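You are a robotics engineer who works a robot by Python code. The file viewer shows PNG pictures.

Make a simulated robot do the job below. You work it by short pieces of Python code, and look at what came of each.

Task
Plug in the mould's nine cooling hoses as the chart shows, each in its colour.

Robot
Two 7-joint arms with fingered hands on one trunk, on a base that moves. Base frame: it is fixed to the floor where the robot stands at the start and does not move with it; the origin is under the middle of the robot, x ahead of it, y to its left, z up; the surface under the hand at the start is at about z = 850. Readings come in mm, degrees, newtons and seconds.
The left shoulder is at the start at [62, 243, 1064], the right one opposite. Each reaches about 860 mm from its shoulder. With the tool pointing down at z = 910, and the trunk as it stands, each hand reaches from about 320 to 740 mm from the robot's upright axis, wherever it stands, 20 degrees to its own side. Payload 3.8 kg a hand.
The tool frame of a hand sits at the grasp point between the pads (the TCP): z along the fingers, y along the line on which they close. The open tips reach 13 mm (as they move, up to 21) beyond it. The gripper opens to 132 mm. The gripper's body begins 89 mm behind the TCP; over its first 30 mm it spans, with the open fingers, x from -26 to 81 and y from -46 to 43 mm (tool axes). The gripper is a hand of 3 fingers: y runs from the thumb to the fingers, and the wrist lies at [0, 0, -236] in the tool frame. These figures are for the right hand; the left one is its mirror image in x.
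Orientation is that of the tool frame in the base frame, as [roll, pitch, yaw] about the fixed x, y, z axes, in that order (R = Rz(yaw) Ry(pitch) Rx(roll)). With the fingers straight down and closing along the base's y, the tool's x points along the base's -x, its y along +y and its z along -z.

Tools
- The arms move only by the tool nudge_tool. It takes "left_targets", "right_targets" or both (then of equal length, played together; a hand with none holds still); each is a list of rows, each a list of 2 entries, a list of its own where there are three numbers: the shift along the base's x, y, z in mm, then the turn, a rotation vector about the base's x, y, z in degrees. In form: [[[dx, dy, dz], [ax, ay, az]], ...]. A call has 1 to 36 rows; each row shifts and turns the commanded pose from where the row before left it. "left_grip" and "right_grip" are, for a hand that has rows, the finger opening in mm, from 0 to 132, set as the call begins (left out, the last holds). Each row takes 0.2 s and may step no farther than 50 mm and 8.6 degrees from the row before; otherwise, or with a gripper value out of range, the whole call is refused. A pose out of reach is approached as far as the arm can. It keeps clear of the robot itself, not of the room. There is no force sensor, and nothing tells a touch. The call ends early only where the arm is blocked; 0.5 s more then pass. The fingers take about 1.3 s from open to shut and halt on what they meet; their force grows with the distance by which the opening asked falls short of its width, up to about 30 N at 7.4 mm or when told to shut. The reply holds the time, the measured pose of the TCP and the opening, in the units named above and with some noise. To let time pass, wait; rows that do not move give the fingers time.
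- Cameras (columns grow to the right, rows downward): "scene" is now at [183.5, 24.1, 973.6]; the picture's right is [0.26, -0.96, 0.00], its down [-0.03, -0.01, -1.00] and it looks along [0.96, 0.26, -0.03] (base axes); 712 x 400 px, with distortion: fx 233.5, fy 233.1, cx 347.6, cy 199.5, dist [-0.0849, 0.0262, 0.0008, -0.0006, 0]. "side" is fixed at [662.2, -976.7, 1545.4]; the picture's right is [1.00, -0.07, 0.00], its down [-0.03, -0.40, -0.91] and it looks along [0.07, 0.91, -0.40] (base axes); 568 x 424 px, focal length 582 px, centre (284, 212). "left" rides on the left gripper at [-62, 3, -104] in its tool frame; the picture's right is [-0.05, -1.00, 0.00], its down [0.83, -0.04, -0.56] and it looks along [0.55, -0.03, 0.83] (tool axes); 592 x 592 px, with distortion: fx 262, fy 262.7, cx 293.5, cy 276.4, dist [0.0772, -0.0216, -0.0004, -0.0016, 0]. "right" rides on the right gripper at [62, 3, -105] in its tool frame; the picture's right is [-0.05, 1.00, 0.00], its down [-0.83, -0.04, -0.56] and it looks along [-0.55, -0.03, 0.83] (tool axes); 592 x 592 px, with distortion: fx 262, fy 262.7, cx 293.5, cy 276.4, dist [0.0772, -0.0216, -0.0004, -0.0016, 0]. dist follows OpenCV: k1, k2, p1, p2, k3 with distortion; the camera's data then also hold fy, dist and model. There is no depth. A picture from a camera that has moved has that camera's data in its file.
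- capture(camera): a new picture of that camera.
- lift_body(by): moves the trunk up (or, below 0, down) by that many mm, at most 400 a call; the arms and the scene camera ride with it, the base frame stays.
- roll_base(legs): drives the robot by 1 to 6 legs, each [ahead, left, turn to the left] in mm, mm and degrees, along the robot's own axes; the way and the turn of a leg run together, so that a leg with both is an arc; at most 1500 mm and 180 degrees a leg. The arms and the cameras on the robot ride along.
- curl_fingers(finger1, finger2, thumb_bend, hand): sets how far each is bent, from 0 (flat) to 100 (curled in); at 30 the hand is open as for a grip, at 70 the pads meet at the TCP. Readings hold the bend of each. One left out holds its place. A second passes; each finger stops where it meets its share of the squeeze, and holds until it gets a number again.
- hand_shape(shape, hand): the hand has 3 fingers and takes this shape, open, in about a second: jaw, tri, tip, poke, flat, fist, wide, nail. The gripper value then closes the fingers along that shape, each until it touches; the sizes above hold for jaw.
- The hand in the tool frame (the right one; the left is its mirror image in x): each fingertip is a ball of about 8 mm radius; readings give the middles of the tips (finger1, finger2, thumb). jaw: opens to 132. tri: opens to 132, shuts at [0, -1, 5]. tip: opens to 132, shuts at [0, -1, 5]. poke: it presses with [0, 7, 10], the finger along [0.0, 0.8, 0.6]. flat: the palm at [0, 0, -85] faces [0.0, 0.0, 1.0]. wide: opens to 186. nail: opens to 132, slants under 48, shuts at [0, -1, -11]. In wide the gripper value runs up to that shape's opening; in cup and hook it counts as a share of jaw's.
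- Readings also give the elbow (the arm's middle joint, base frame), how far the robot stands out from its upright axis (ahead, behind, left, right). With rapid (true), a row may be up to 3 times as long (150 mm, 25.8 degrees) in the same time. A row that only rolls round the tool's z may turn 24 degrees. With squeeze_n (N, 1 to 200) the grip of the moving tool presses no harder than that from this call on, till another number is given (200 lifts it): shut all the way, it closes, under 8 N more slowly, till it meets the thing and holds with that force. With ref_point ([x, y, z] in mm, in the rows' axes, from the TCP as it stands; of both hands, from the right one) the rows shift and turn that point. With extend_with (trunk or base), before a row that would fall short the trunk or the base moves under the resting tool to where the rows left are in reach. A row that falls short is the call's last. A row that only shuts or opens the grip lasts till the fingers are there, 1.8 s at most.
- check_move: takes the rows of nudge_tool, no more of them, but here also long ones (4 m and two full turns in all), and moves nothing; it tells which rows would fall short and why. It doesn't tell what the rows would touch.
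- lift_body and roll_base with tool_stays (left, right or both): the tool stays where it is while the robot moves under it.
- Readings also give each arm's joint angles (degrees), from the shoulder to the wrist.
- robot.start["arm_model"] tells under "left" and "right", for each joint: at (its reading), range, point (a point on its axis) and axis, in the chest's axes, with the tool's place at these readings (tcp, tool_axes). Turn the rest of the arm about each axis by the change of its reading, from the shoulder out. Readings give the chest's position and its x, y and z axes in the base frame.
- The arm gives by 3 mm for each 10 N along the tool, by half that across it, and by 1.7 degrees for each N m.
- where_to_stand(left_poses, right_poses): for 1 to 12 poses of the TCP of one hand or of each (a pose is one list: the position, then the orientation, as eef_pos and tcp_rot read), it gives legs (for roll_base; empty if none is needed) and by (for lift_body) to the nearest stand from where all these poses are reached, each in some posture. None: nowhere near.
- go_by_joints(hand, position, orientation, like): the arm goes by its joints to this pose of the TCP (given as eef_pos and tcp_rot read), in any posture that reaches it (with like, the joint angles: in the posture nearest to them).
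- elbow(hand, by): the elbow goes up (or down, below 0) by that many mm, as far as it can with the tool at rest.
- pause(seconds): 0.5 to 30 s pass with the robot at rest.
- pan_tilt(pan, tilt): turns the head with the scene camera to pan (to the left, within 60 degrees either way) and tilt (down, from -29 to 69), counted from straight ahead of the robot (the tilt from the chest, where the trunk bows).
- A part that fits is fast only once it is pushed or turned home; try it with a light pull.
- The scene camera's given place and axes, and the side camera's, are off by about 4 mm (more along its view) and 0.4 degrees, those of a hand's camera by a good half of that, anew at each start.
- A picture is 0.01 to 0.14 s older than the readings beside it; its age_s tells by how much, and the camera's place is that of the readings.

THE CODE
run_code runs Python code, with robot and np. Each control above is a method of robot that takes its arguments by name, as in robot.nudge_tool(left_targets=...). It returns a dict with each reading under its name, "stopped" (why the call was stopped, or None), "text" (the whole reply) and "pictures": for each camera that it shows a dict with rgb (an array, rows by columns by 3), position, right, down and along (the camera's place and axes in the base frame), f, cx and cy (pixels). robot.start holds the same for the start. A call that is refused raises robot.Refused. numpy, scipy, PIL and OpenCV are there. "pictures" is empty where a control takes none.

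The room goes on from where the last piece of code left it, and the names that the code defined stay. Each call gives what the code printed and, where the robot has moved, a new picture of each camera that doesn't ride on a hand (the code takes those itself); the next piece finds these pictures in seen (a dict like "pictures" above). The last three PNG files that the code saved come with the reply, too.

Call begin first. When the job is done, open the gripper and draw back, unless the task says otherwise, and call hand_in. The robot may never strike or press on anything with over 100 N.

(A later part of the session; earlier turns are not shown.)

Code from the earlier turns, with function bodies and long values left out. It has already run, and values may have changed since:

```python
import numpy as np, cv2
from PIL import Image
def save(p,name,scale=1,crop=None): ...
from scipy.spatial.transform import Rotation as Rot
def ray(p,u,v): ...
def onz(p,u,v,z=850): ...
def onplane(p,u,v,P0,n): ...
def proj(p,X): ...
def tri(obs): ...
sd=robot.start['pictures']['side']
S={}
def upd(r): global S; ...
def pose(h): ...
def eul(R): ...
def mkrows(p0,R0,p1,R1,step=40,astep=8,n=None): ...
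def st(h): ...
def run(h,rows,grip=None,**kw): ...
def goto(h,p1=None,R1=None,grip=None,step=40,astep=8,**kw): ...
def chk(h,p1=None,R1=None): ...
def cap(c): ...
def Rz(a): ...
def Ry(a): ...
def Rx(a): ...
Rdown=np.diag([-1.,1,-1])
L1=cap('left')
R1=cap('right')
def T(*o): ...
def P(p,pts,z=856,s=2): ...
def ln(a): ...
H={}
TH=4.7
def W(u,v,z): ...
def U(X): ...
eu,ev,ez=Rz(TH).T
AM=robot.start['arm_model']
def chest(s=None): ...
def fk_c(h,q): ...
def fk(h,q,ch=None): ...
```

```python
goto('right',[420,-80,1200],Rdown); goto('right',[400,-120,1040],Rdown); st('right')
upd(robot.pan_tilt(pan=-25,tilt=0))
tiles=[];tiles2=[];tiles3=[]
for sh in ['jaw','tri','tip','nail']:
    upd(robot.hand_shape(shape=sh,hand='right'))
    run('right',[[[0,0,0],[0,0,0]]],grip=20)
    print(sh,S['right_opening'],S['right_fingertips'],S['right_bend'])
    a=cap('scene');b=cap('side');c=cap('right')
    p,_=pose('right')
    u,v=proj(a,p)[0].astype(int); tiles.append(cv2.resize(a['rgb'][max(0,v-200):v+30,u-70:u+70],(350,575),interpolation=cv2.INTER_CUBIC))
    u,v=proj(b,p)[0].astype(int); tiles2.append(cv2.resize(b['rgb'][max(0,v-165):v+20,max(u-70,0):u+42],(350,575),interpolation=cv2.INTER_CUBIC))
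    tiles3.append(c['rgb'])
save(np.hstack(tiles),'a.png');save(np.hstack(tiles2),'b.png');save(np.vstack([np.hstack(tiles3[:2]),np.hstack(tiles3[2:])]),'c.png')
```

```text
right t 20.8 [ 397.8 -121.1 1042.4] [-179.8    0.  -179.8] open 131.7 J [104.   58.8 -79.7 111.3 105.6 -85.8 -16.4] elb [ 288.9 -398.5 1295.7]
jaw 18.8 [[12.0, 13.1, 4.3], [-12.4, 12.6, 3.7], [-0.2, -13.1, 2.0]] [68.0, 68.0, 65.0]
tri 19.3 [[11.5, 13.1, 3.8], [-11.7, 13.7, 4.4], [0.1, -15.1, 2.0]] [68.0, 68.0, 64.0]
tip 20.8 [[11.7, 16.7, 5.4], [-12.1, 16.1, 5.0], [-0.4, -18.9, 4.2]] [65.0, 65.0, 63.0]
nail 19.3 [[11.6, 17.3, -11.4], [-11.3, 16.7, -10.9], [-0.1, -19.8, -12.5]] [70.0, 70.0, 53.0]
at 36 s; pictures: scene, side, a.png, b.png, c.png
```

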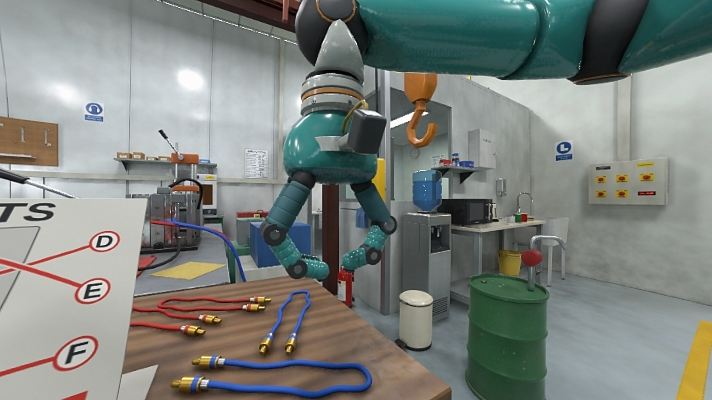

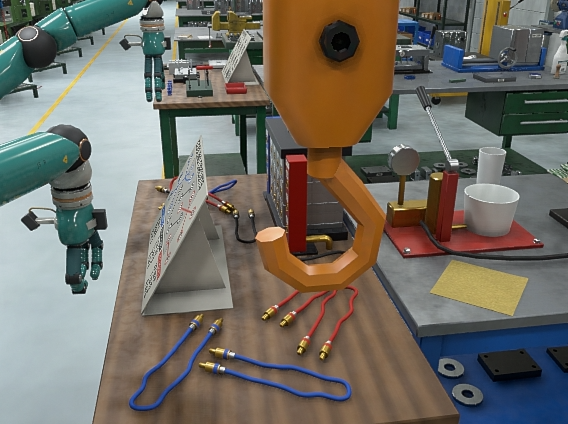

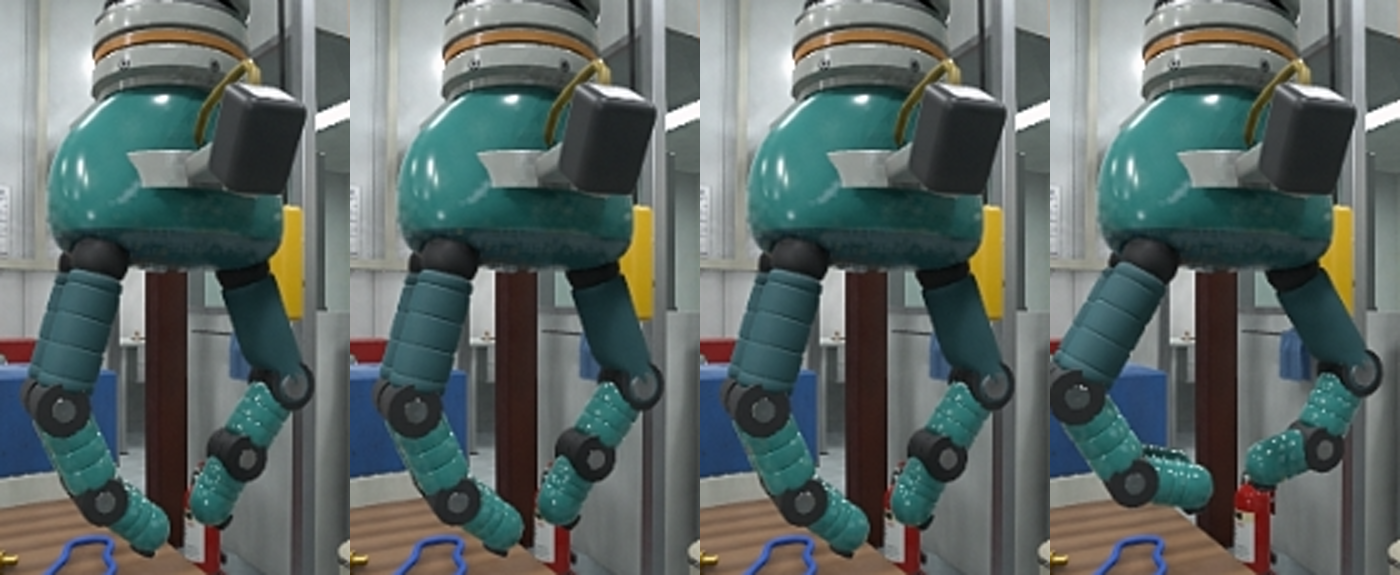

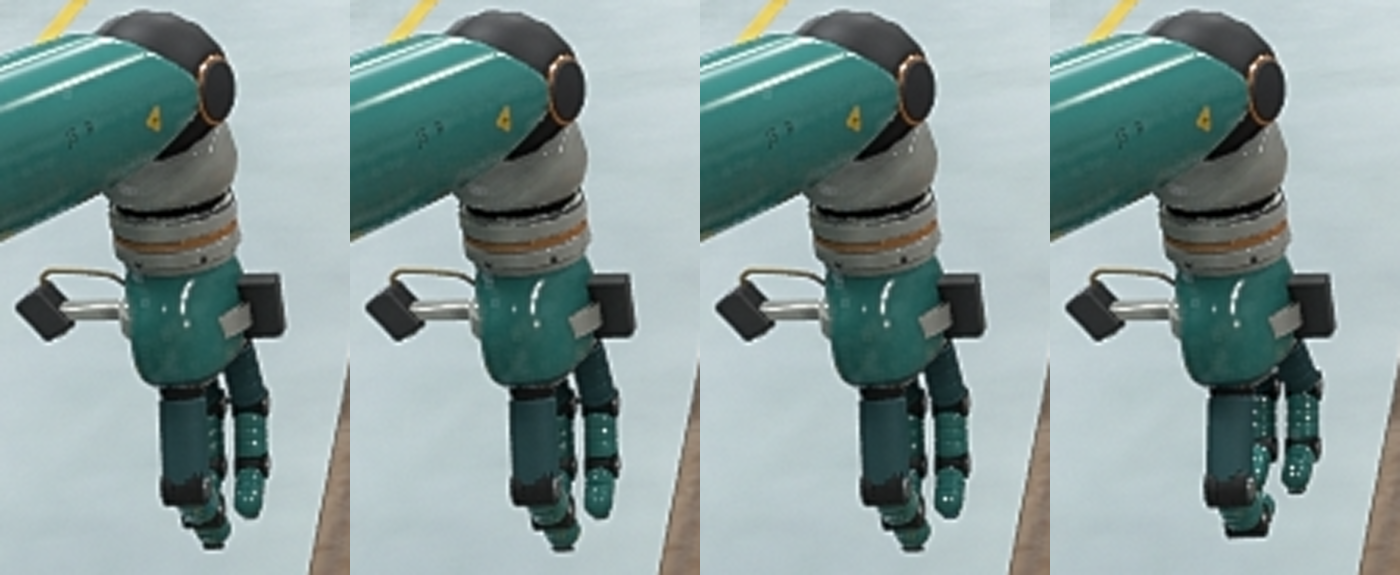

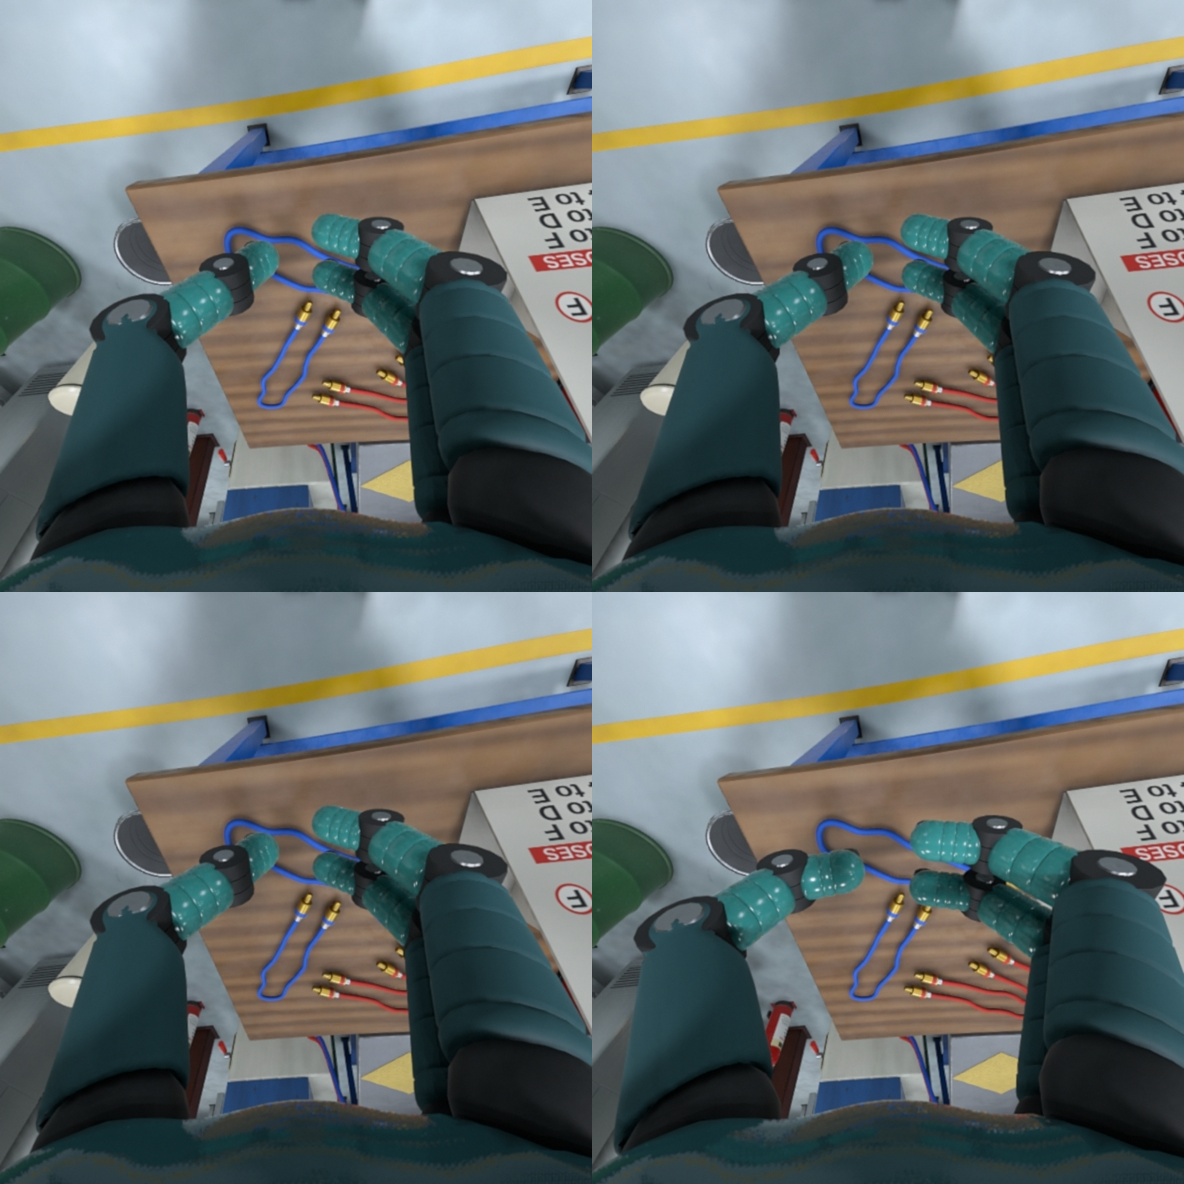

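```python
upd(robot.hand_shape(shape='jaw',hand='right'))
pm=(H['b2'][0]+H['b2'][1])/2; print(pm)
goto('right',[pm[0]-10,pm[1],960],Rdown,grip=80); st('right')
A1=cap('right')
goto('right',[pm[0]-10,pm[1],900],Rz(-21)@Rdown); st('right')
A2=cap('right')
goto('right',[pm[0],pm[1]-10,900],Rz(40)@Rdown); st('right')
A3=cap('right')
def crop(p,X,rad=60,scale=6,name=None):
    u,v=proj(p,X)[0]; u0,v0=int(u-rad),int(v-rad)
    M=np.array([[scale,0,-u0*scale],[0,scale,-v0*scale]],float)
    im=cv2.warpAffine(p['rgb'],M,(int(2*rad*scale),int(2*rad*scale)),flags=cv2.INTER_CUBIC)
    if name: Image.fromarray(im).save(name); print(name,'origin',u0,v0,'scale',scale)
    return im
crop(A2,pm,90,5,'a.png');crop(A3,pm,90,5,'b.png');save(A3,'c.png')
```

```text
[ 597.1 -122.   856. ]
right t 38.6 [ 586.9 -121.1  959.8] [179.7  -0.2 179.8] open 76.2 J [ 96.6  35.2 -83.5  56.6  99.6 -84.1 -49.4] elb [ 344.9 -292.8 1221. ]
right t 39.6 [ 589.1 -122.8  900. ] [179.9   0.4 158.7] open 80.4 J [ 92.8  33.1 -86.9  55.5  98.3 -78.  -28.4] elb [ 345.2 -287.7 1189.3]
right t 41.8 [ 595.6 -131.7  898.5] [ 179.9   -0.1 -139.8] open 80.4 J [ 91.2  32.2 -83.5  51.5  96.2 -80.2 -93.1] elb [ 345.1 -285.9 1182.7]
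a.png origin 209 146 scale 5
b.png origin 216 144 scale 5
at 42 s; pictures: scene, side, a.png, b.png, c.png
```

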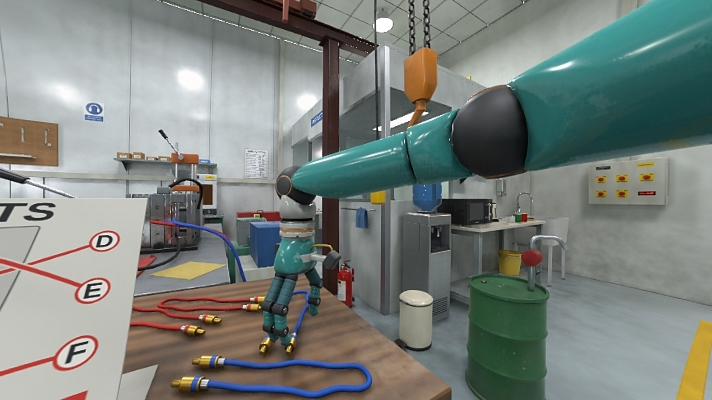

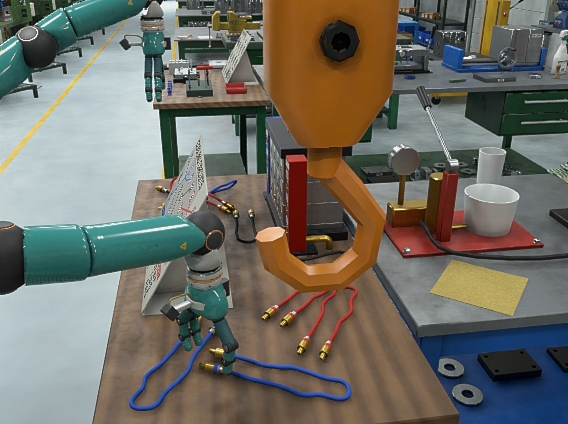

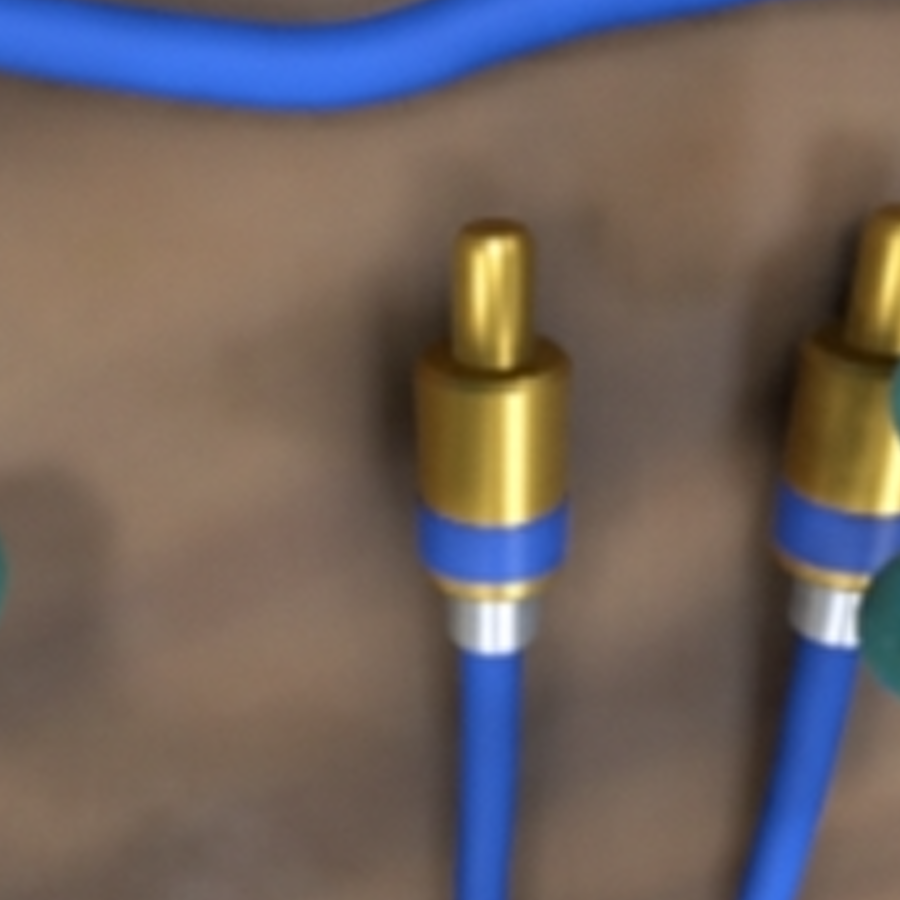

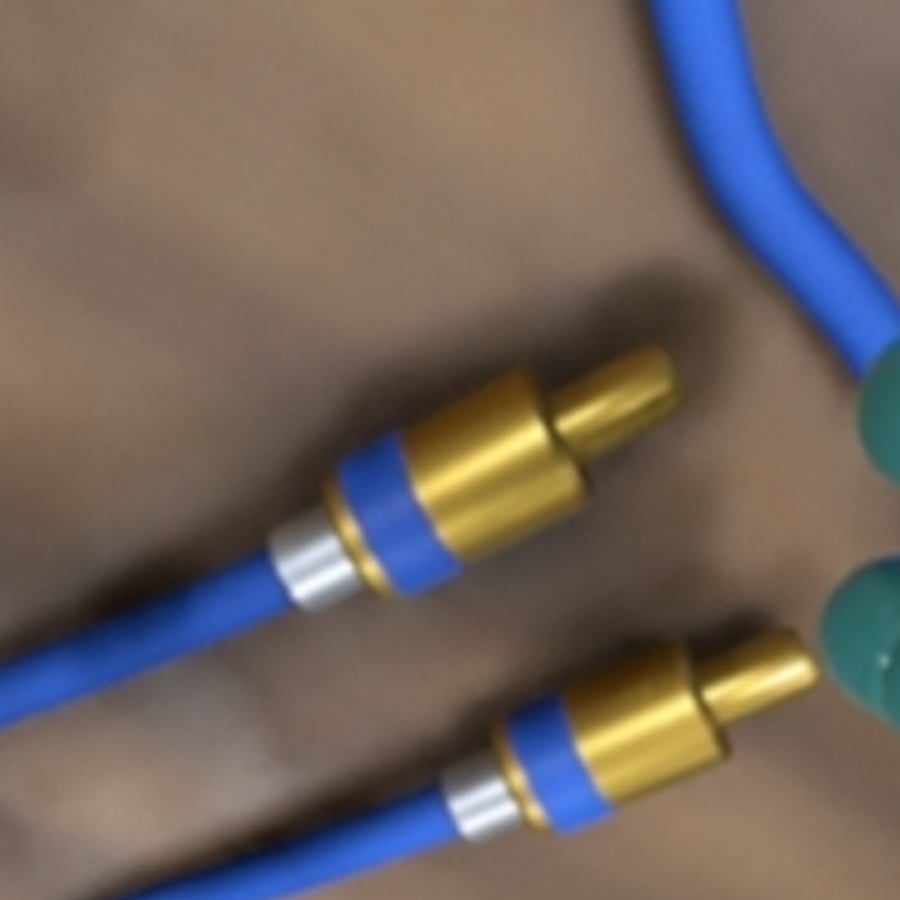

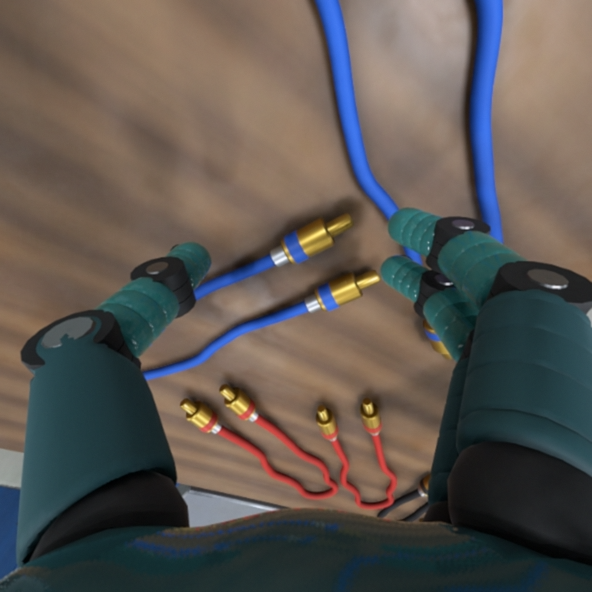

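```python
def cp(p,org,sc,pts,z): return np.array([onz(p,org[0]+u/sc,org[1]+v/sc,z) for u,v in pts])
z=859
a=cp(A2,(209,146),5,[(416,370),(571,365),(418,505),(569,500),(421,560),(567,556),(453,240),(533,240),(451,340),(535,340),(448,625),(538,625),(459,680),(523,680)],z)
print(a); print(np.linalg.norm(a[0::2]-a[1::2],axis=1)); print((a[0::2]+a[1::2])/2)
b=cp(A3,(216,144),5,[(662,343),(685,400),(527,368),(590,492),(400,430),(460,570),(342,458),(403,598),(322,478),(378,595),(272,535),(312,612)],z)
m=(b[0::2]+b[1::2])/2
print(m,np.linalg.norm(b[0::2]-b[1::2],axis=1)); print(np.linalg.norm(m-m[0],axis=1))
print(tri([(A2,209+493/5,146+228/5),(A3,216+672/5,144+372/5),(R1,376/2,291/2)]))
crop(A1,pm,60,7,'a.png');
```

```text
[[ 584.5 -121.   859. ]
 [ 591.4 -104.4  859. ]
 [ 600.6 -128.   859. ]
 [ 607.7 -110.7  859. ]
 [ 607.9 -130.9  859. ]
 [ 615.  -113.7  859. ]
 [ 572.7 -111.1  859. ]
 [ 576.3 -103.2  859. ]
 [ 582.9 -115.8  859. ]
 [ 586.9 -107.1  859. ]
 [ 618.3 -131.7  859. ]
 [ 623.2 -120.9  859. ]
 [ 627.  -133.9  859. ]
 [ 630.6 -126.   859. ]]
[18.  18.7 18.6  8.8  9.6 11.8  8.7]
[[ 588.  -112.7  859. ]
 [ 604.1 -119.3  859. ]
 [ 611.4 -122.3  859. ]
 [ 574.5 -107.1  859. ]
 [ 584.9 -111.4  859. ]
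 [ 620.7 -126.3  859. ]
 [ 628.8 -129.9  859. ]]
[[ 572.6 -108.8  859. ]
 [ 586.1 -114.4  859. ]
 [ 602.6 -120.8  859. ]
 [ 609.9 -124.1  859. ]
 [ 612.5 -125.8  859. ]
 [ 621.2 -128.6  859. ]] [ 7.7 18.  20.6 21.  17.8 12.2]
[ 0.  14.6 32.3 40.4 43.4 52.5]
(array([ 572.2, -109.1,  861.6]), [2.6, 0.9, 1.9])
a.png origin 231 146 scale 7
at 42 s; pictures: a.png
```

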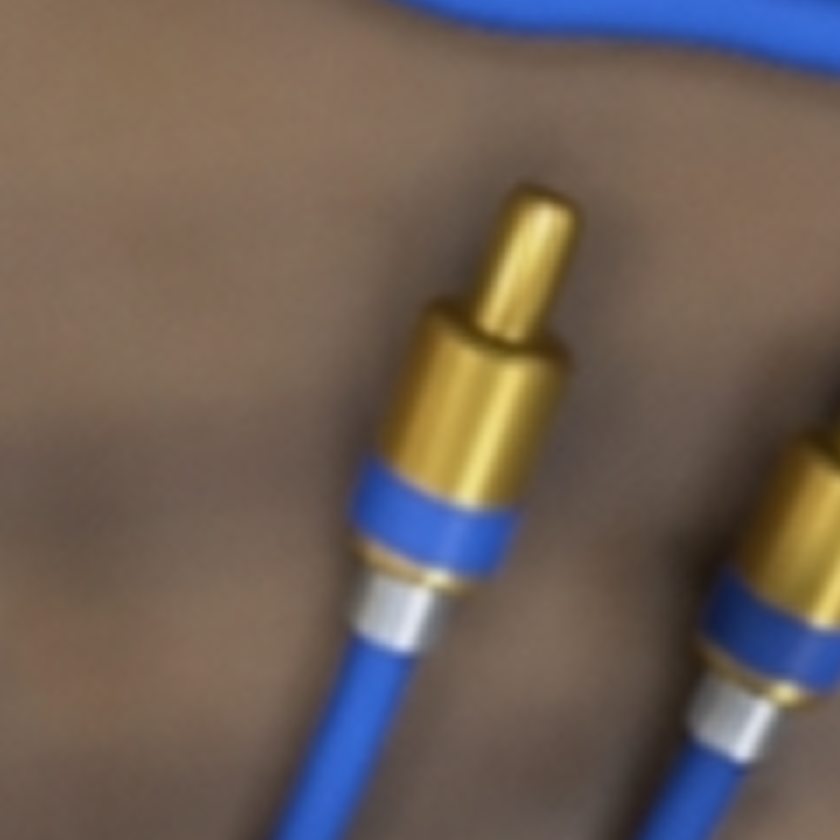

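```python
goto('right',[560,-140,1000],Rdown); 
Rt=Rz(100)@Rdown
print(chk('right',[330,-400,1000],Rt)['text'])
goto('right',[330,-400,1000],Rt); st('right')
B1=cap('right'); save(B1,'a.png',1.7)
print(S['stands out'],S['chest position'],cap('scene')['position'])
```

```text
every row is in reach
right fingertips at the last pose, as now bent (base frame): [[285.0, -420.0, 995.0], [281.0, -397.0, 995.0], [378.0, -391.0, 996.0]]
right t 46.5 [ 331.9 -400.9  999.4] [-179.7   -0.3  -79.8] open 80.5 J [  81.8  105.4  -76.9  122.8  102.4  -78.7 -155. ] elb [  73.3 -545.7 1287.6]
[496.0, 280.0, 636.0, 621.0] [-19.5, -0.4, 1183.8] [ 190.7  -38.6 1117.8]
at 46 s; pictures: scene, side, a.png
```

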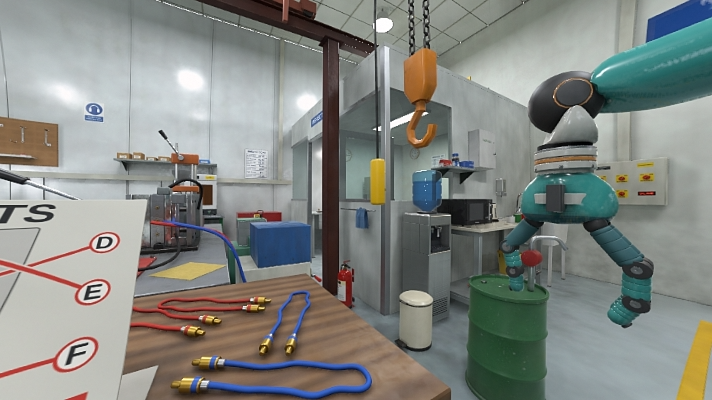

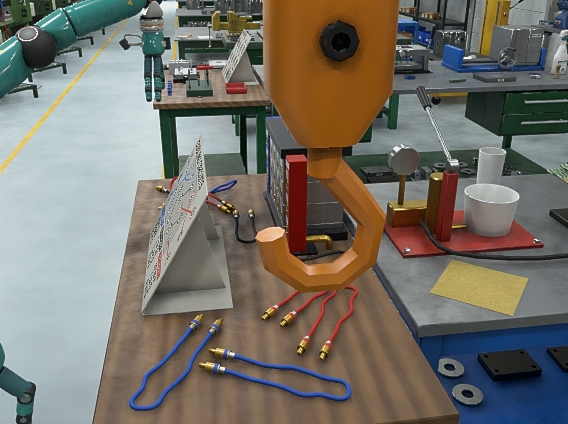

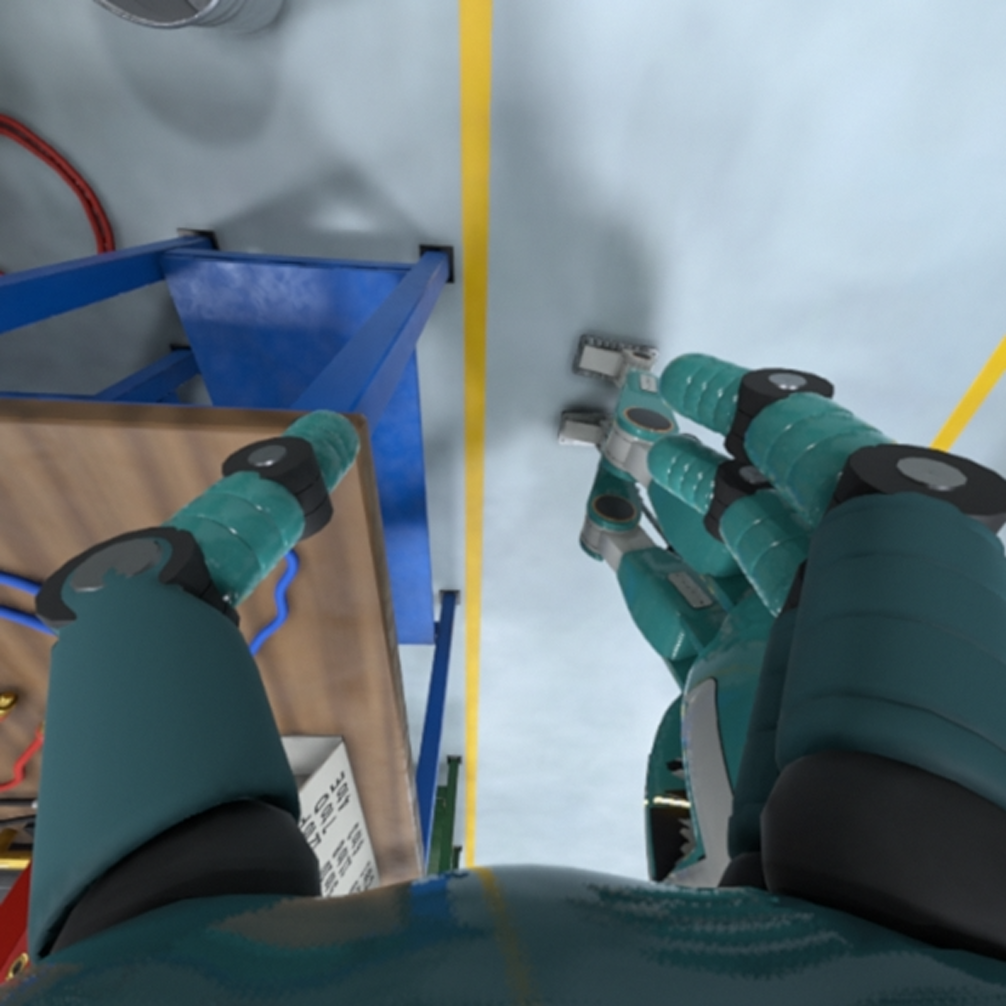

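```python
s=1.7
print('foot',onz(B1,578/s,355/s,10),onz(B1,560/s,428/s,10))
print('knee',onplane(B1,582/s,525/s,[0,100,0],[0,1,0]),onplane(B1,607/s,440/s,[0,-100,0],[0,1,0]))
for uv in [(646,830),(650,760),(668,712),(683,690)]:
    print('torso',onplane(B1,uv[0]/s,uv[1]/s,[0,0,0],[0,1,0]),onplane(B1,uv[0]/s,uv[1]/s,[0,-80,0],[0,1,0]))
print('leg',U(onz(B1,452/s,265/s,0)),U(onz(B1,457/s,597/s,0)))
print('hook',tri([(seen['scene'],421,145),(sd,320,288)]),tri([(seen['scene'],422,100),(sd,325,148)]))
```

```text
foot [ 103.3 -107.8   10. ] [106.3  99.1  10. ]
knee [106.  100.  417.2] [ 108.9 -100.   423.6]
torso [154.1   0.  939.7] [186.3 -80.  968.1]
torso [134.1   0.  884.5] [169.8 -80.  922.5]
torso [100.1  -0.  836.1] [141.6 -80.  882.5]
torso [ 74.1  -0.  809.6] [120.2 -80.  860.6]
leg [ 405.6 -303.5    0. ] [405.1 802.9   0. ]
hook (array([ 727.6, -535.6, 1279.5]), [3.5, 3.5]) (array([ 725.4, -539.3, 1413.7]), [7.6, 7.6])
at 46 s; pictures: none, as the robot has not moved
```

```python
def base(): 
    x,y,h=S['robot x, y, heading']; return U([x,y,0])[:2],h-TH
def drive(u,v,hd=0.,**kw):
    x,y,h=S['robot x, y, heading']; T=W(u,v,0); legs=[]
    dh=TH+hd-h
    if abs(dh)>0.7: legs.append([0,0,float(dh)]); h+=dh
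    d=Rz(-h)@(T-np.array([x,y,0])); legs.append([float(d[0]),float(d[1]),0])
    r=upd(robot.roll_base(legs=legs,**kw)); print('base',base(),S['stands out']); return r
drive(140,240); st('left'); st('right')
upd(robot.pan_tilt(pan=0,tilt=15))
L2=cap('left'); save(L2,'l.png',2)
R2=cap('right'); save(R2,'r.png',1.5)
```

```text
base (array([144.1, 230.3]), 0.20000000000000018) [497.0, 280.0, 636.0, 620.0]
left t 50.0 [ 522.7  831.4 1219.4] [179.8  -0.4   3.9] open 131.9 J [-54.3 147.3  54.7  26.3 -54.6 107.8  67.6] elb [ 283.1  688.7 1348.7]
right t 50.0 [ 487.1 -125.6  999.1] [-179.8   -0.3  -75.1] open 80.5 J [  81.8  105.4  -76.9  122.7  102.4  -78.9 -154.9] elb [ 240.6 -291.4 1289.4]
at 51 s; pictures: scene, side, l.png, r.png
```

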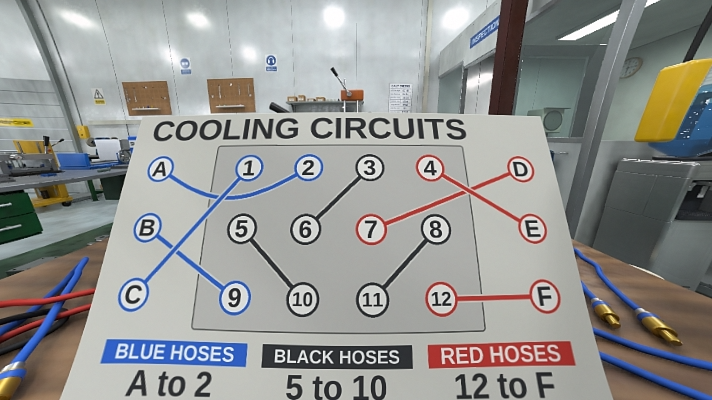

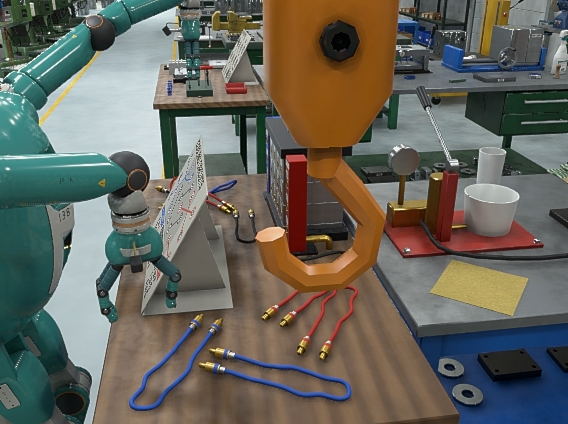

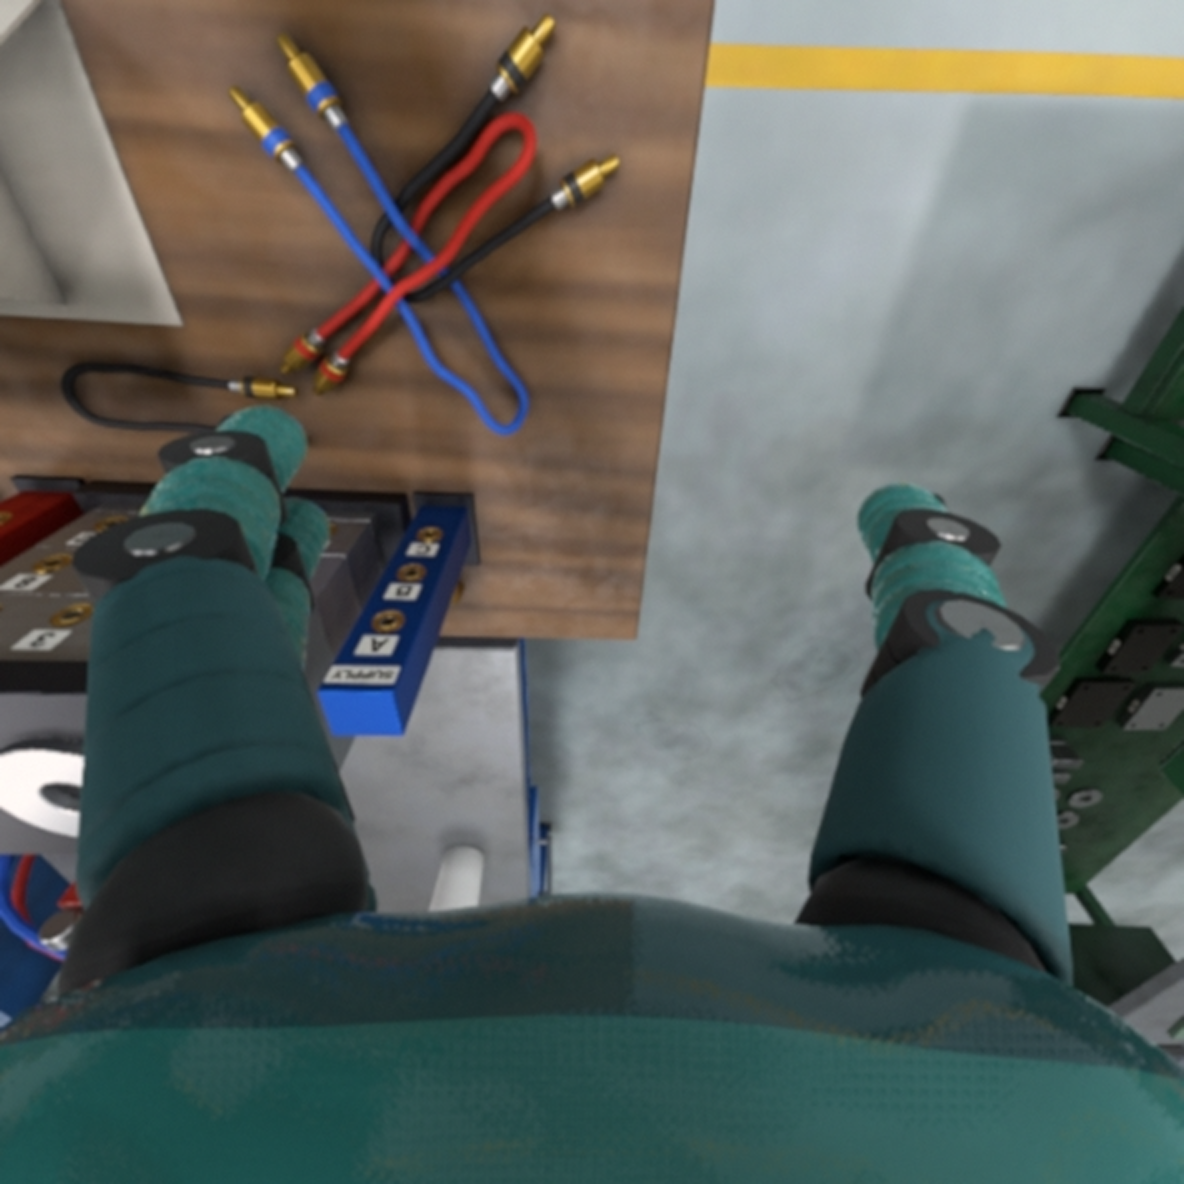

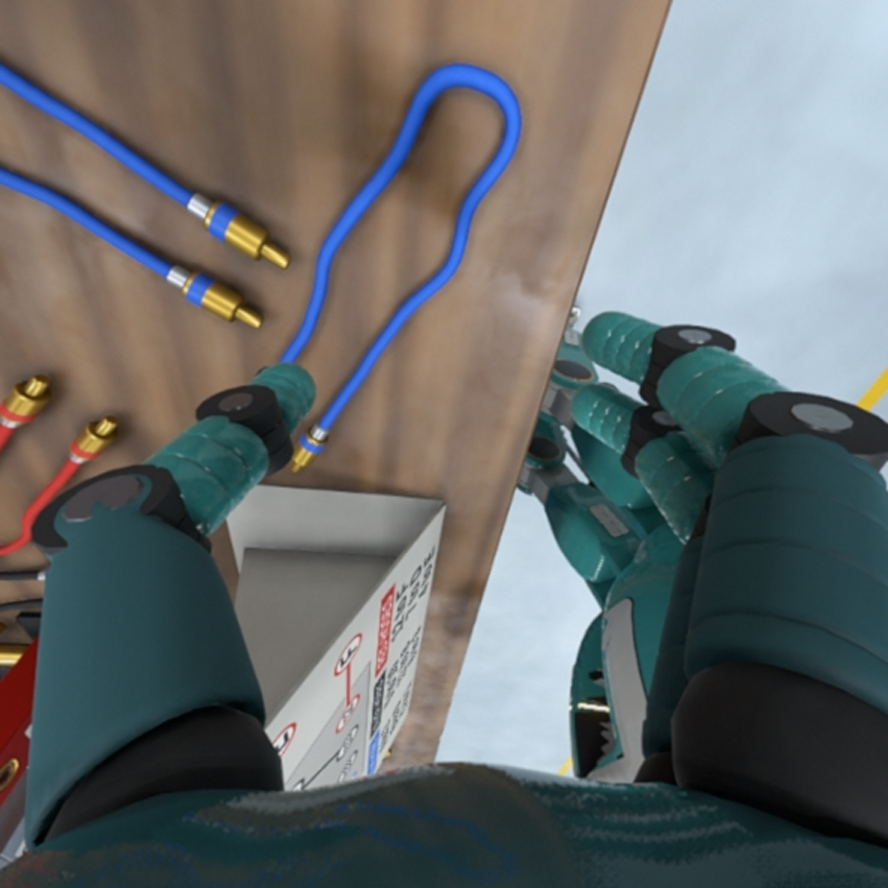

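```python
for n,a,b in [('A',(766,707),(388,622)),('B',(747,655),(411,573)),('C',(731,612),(429,535)),('3',(511,714),(72,615))]:
    X,e=T((L1,*a),(L2,*b)); print(n,U(X),e)
SC=seen['scene']
X,e=tri([(SC,541,116),(R1,619/2,553/2),(sd,100+322/3,100+285/3)]); print('topR',U(X),e); ctr=U(X)
X,e=tri([(SC,142,115),(L1,487/2,591/2),(sd,100+304/3,100+108/3)]); print('topL',U(X),e); ctl=U(X)
print('base R',U(onz(R2,446/1.5,500/1.5,852)),U(onz(R1,652/2,175/2,852)),U(onz(R1,592/2,432/2,852)),'gusset',U(onz(R2,245/1.5,548/1.5,853)))
print('base L',U(onz(L1,508/2,215/2,852)),U(onz(L2,182/2,324/2,852)),U(onz(L1,536/2,456/2,852)),'gusset',U(onz(L2,66/2,303/2,853)))
RT=Rz(TH)
def frame(x,z):
    x=np.array(x,float);z=np.array(z,float);z/=np.linalg.norm(z);x=x-z*(x@z);x/=np.linalg.norm(x)
    return RT@np.stack([x,np.cross(z,x),z],1)
sl=np.array([0.49,0,0.87])
for sg in (1,-1):
    print(sg,chk('right',W(540,-30,1020),frame(sg*sl,[0,1,0]))['text'])
```

```text
A [ 793.1  645.5 1028.5] [0.8, 0.8]
B [793.1 645.1 968.2] [1.1, 1.1]
C [794.3 644.2 906. ] [0.7, 0.7]
3 [ 793.7  429.7 1028.1] [1.2, 1.2]
topR [ 594.6   31.9 1118.9] [1.9, 1.7, 2.0]
topL [ 593.9  454.3 1117.2] [4.0, 1.4, 3.8]
base R [445.5  29.4 852. ] [442.6  32.8 852. ] [636.3  33.2 852. ] gusset [628.6 114.1 853. ]
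base L [444.5 451.8 852. ] [633.7 457.4 852. ] [635.6 451.9 852. ] gusset [623.4 376.2 853. ]
1 right hand would fall short: row 2, 3, 4, 5, 6, 7, 8 (row 2: joint 7 at its end (1 is at the shoulder); short by 13.0 mm and 13.0 degrees; another posture of the arm reaches the last pose; with extend_with the robot looks for a place from which the rows are in reach)
right fingertips at the last pose, as now bent (base frame): [[587.0, 23.0, 1007.0], [575.0, 22.0, 986.0], [497.0, 15.0, 1044.0]]
-1 every row is in reach
right fingertips at the last pose, as now bent (base frame): [[491.0, 16.0, 1034.0], [503.0, 16.0, 1054.0], [582.0, 22.0, 996.0]]
at 51 s; pictures: scene, side
```

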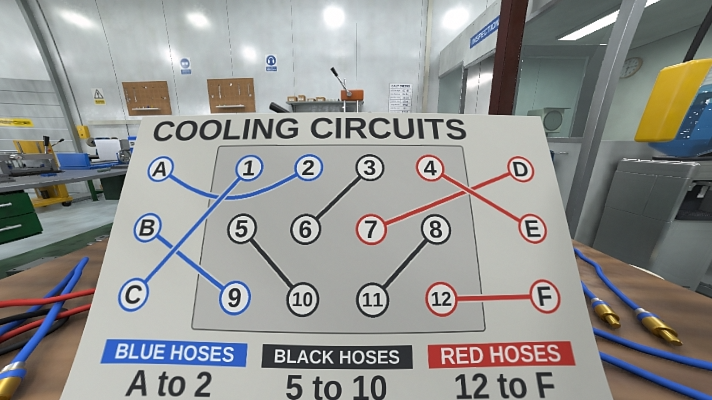

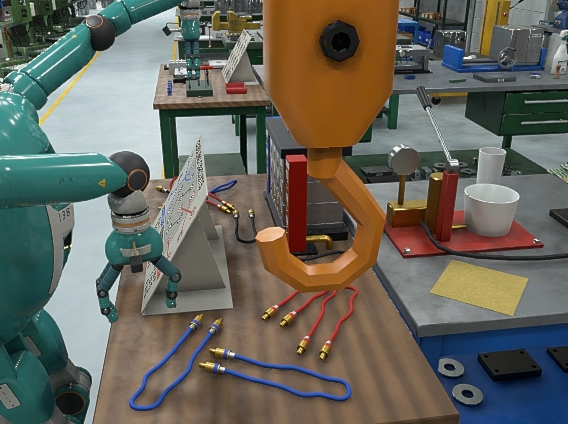

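```python
RcR=frame(-sl,[0,1,0])
goto('right',W(500,-120,1020),RcR,grip=60); st('right')
goto('right',W(541,5,1019),RcR); st('right'); print(U(pose('right')[0]))
R3=cap('right'); save(R3,'r.png',1.3)
```

```text
right t 55.3 [ 506.9  -77.5 1020.6] [  90.3   60.9 -174.9] open 59.7 J [  13.1   71.5  -11.8   78.   162.2  -93.8 -160.1] elb [ 235.9 -291.5 1077.1]
right t 56.7 [ 539.3   47.5 1017.6] [  90.2   60.5 -175.4] open 59.8 J [  18.8   49.1   -1.2   90.1  138.1  -83.2 -139.8] elb [ 263.3 -223.8  981.6]
[ 541.4    3.2 1017.6]
at 57 s; pictures: scene, side, r.png
```

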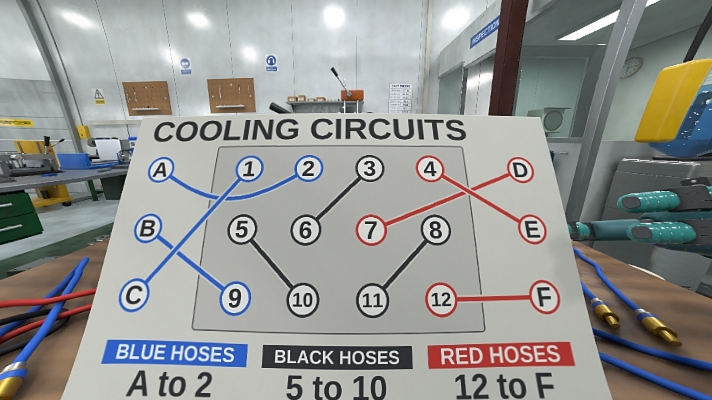

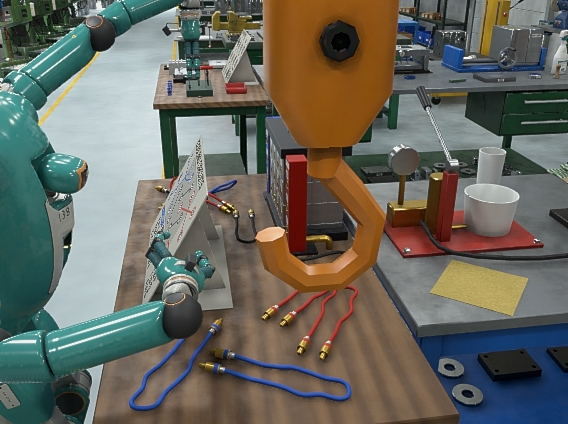

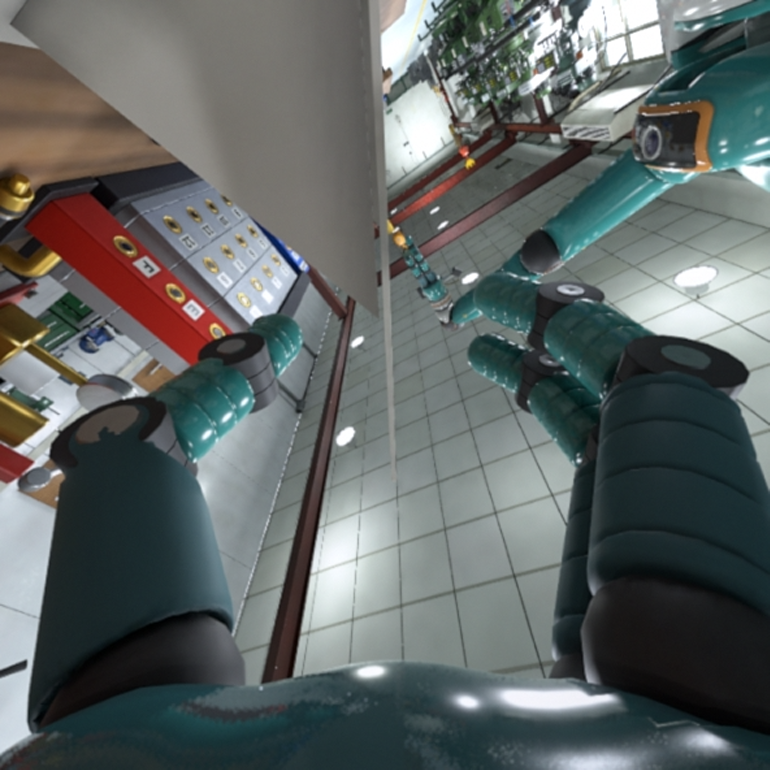

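```python
goto('right',W(539,50,1019),RcR,step=15); print(U(pose('right')[0]))
run('right',[[[0,0,0],[0,0,0]]],grip=14)
run('right',[[[0,0,0],[0,0,0]]],grip=0,squeeze_n=10); print(U(pose('right')[0]),S['right_opening'],S['right_fingertips'])
c0=cap('scene'); h0=cap('right')
run('right',[[list(map(float,-ev*1.7)),[0,0,0]]]*3); print(U(pose('right')[0]),S['right_opening'],S['right_fingertips'])
c1=cap('scene'); h1=cap('right')
def shift(a,b,box):
    x0,y0,x1,y1=box
    A=cv2.cvtColor(a['rgb'],cv2.COLOR_RGB2GRAY)[y0:y1,x0:x1].astype(np.float32);B=cv2.cvtColor(b['rgb'],cv2.COLOR_RGB2GRAY)[y0:y1,x0:x1].astype(np.float32)
    return np.round(cv2.phaseCorrelate(A,B,cv2.createHanningWindow((x1-x0,y1-y0),cv2.CV_32F))[0],2).tolist()
print('chart',shift(SC,c0,(200,130,480,330)),shift(c0,c1,(200,130,480,330)),'bg',shift(SC,c0,(100,20,450,110)),shift(c0,c1,(100,20,450,110)))
save(h1,'r.png',1.3)
```

```text
[ 537.8   50.  1019.1]
[ 537.6   49.7 1019.5] 1.3 [[11.7, 6.6, 4.9], [-12.3, 7.0, 5.4], [0.3, -8.4, 3.0]]
[ 538.4   45.6 1018.9] 1.3 [[11.7, 6.6, 4.9], [-12.3, 7.0, 5.4], [0.3, -8.4, 3.0]]
chart [1.8, 1.53] [4.87, -0.18] bg [0.15, -0.15] [-0.04, 0.02]
at 62 s; pictures: scene, side, r.png
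```

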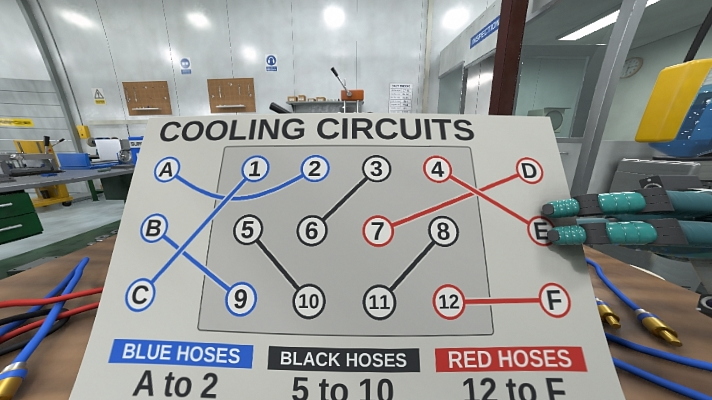

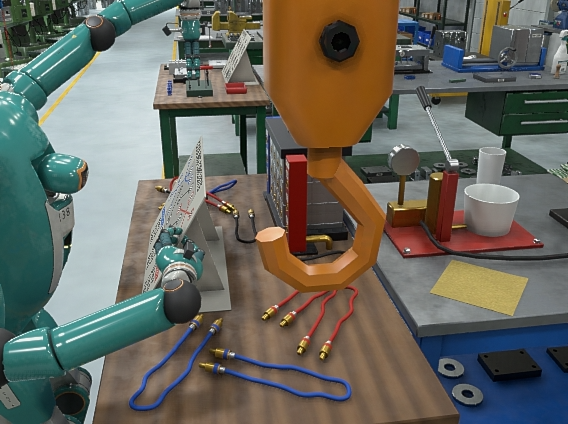

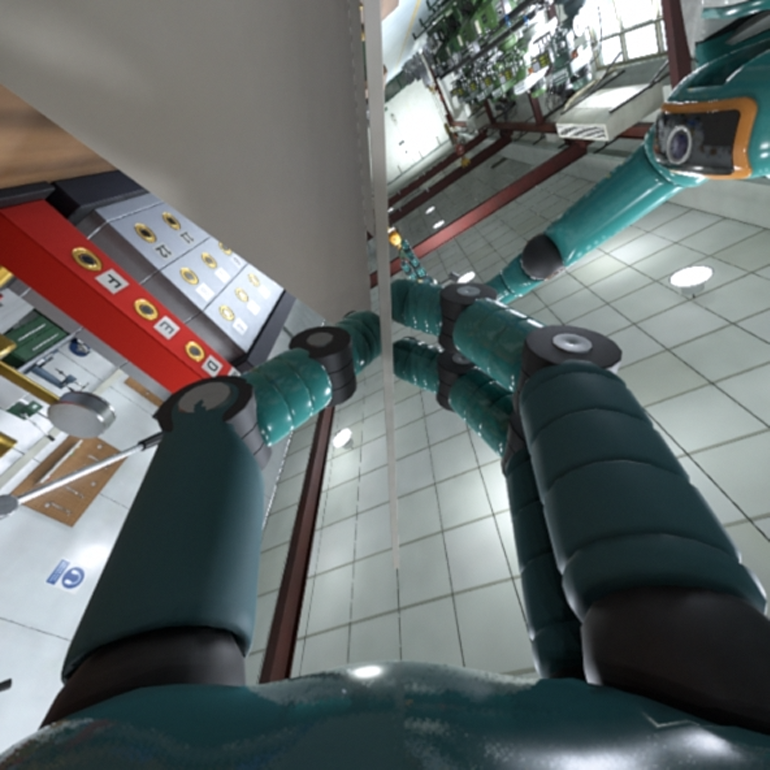

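```python
run('right',[[[0,0,0],[0,0,0]]],grip=45,squeeze_n=200)
goto('right',W(539,-30,1019),RcR,step=20)
def Rgrasp(hd,tilt=0.,h='right',roll=0.):
    # hd: heading of the plug's tip in table axes (deg); tilt: wrist leans back toward the hose
    R=Ry(-tilt)@Rdown
    if h=='left': R=R@Rz(180)
    return Rz(TH+hd)@Rx(roll)@R
Rg=Rgrasp(61)
print(chk('right',W(560,-90,1000),Rg)['text'])
goto('right',W(520,-110,1020),Rgrasp(20)); goto('right',W(590,-60,950),Rg); st('right')
G=cap('right'); save(G,'r.png',1.5)
```

```text
every row is in reach
right fingertips at the last pose, as now bent (base frame): [[532.0, -41.0, 993.0], [543.0, -20.0, 993.0], [595.0, -56.0, 994.0]]
right t 69.8 [594.3 -11.1 950.4] [ 179.8   -0.5 -114.3] open 45.6 J [  59.    64.8  -40.6  102.6   81.7 -101.6 -105. ] elb [ 386.9 -215.1 1133.9]
at 70 s; pictures: scene, side, r.png
```

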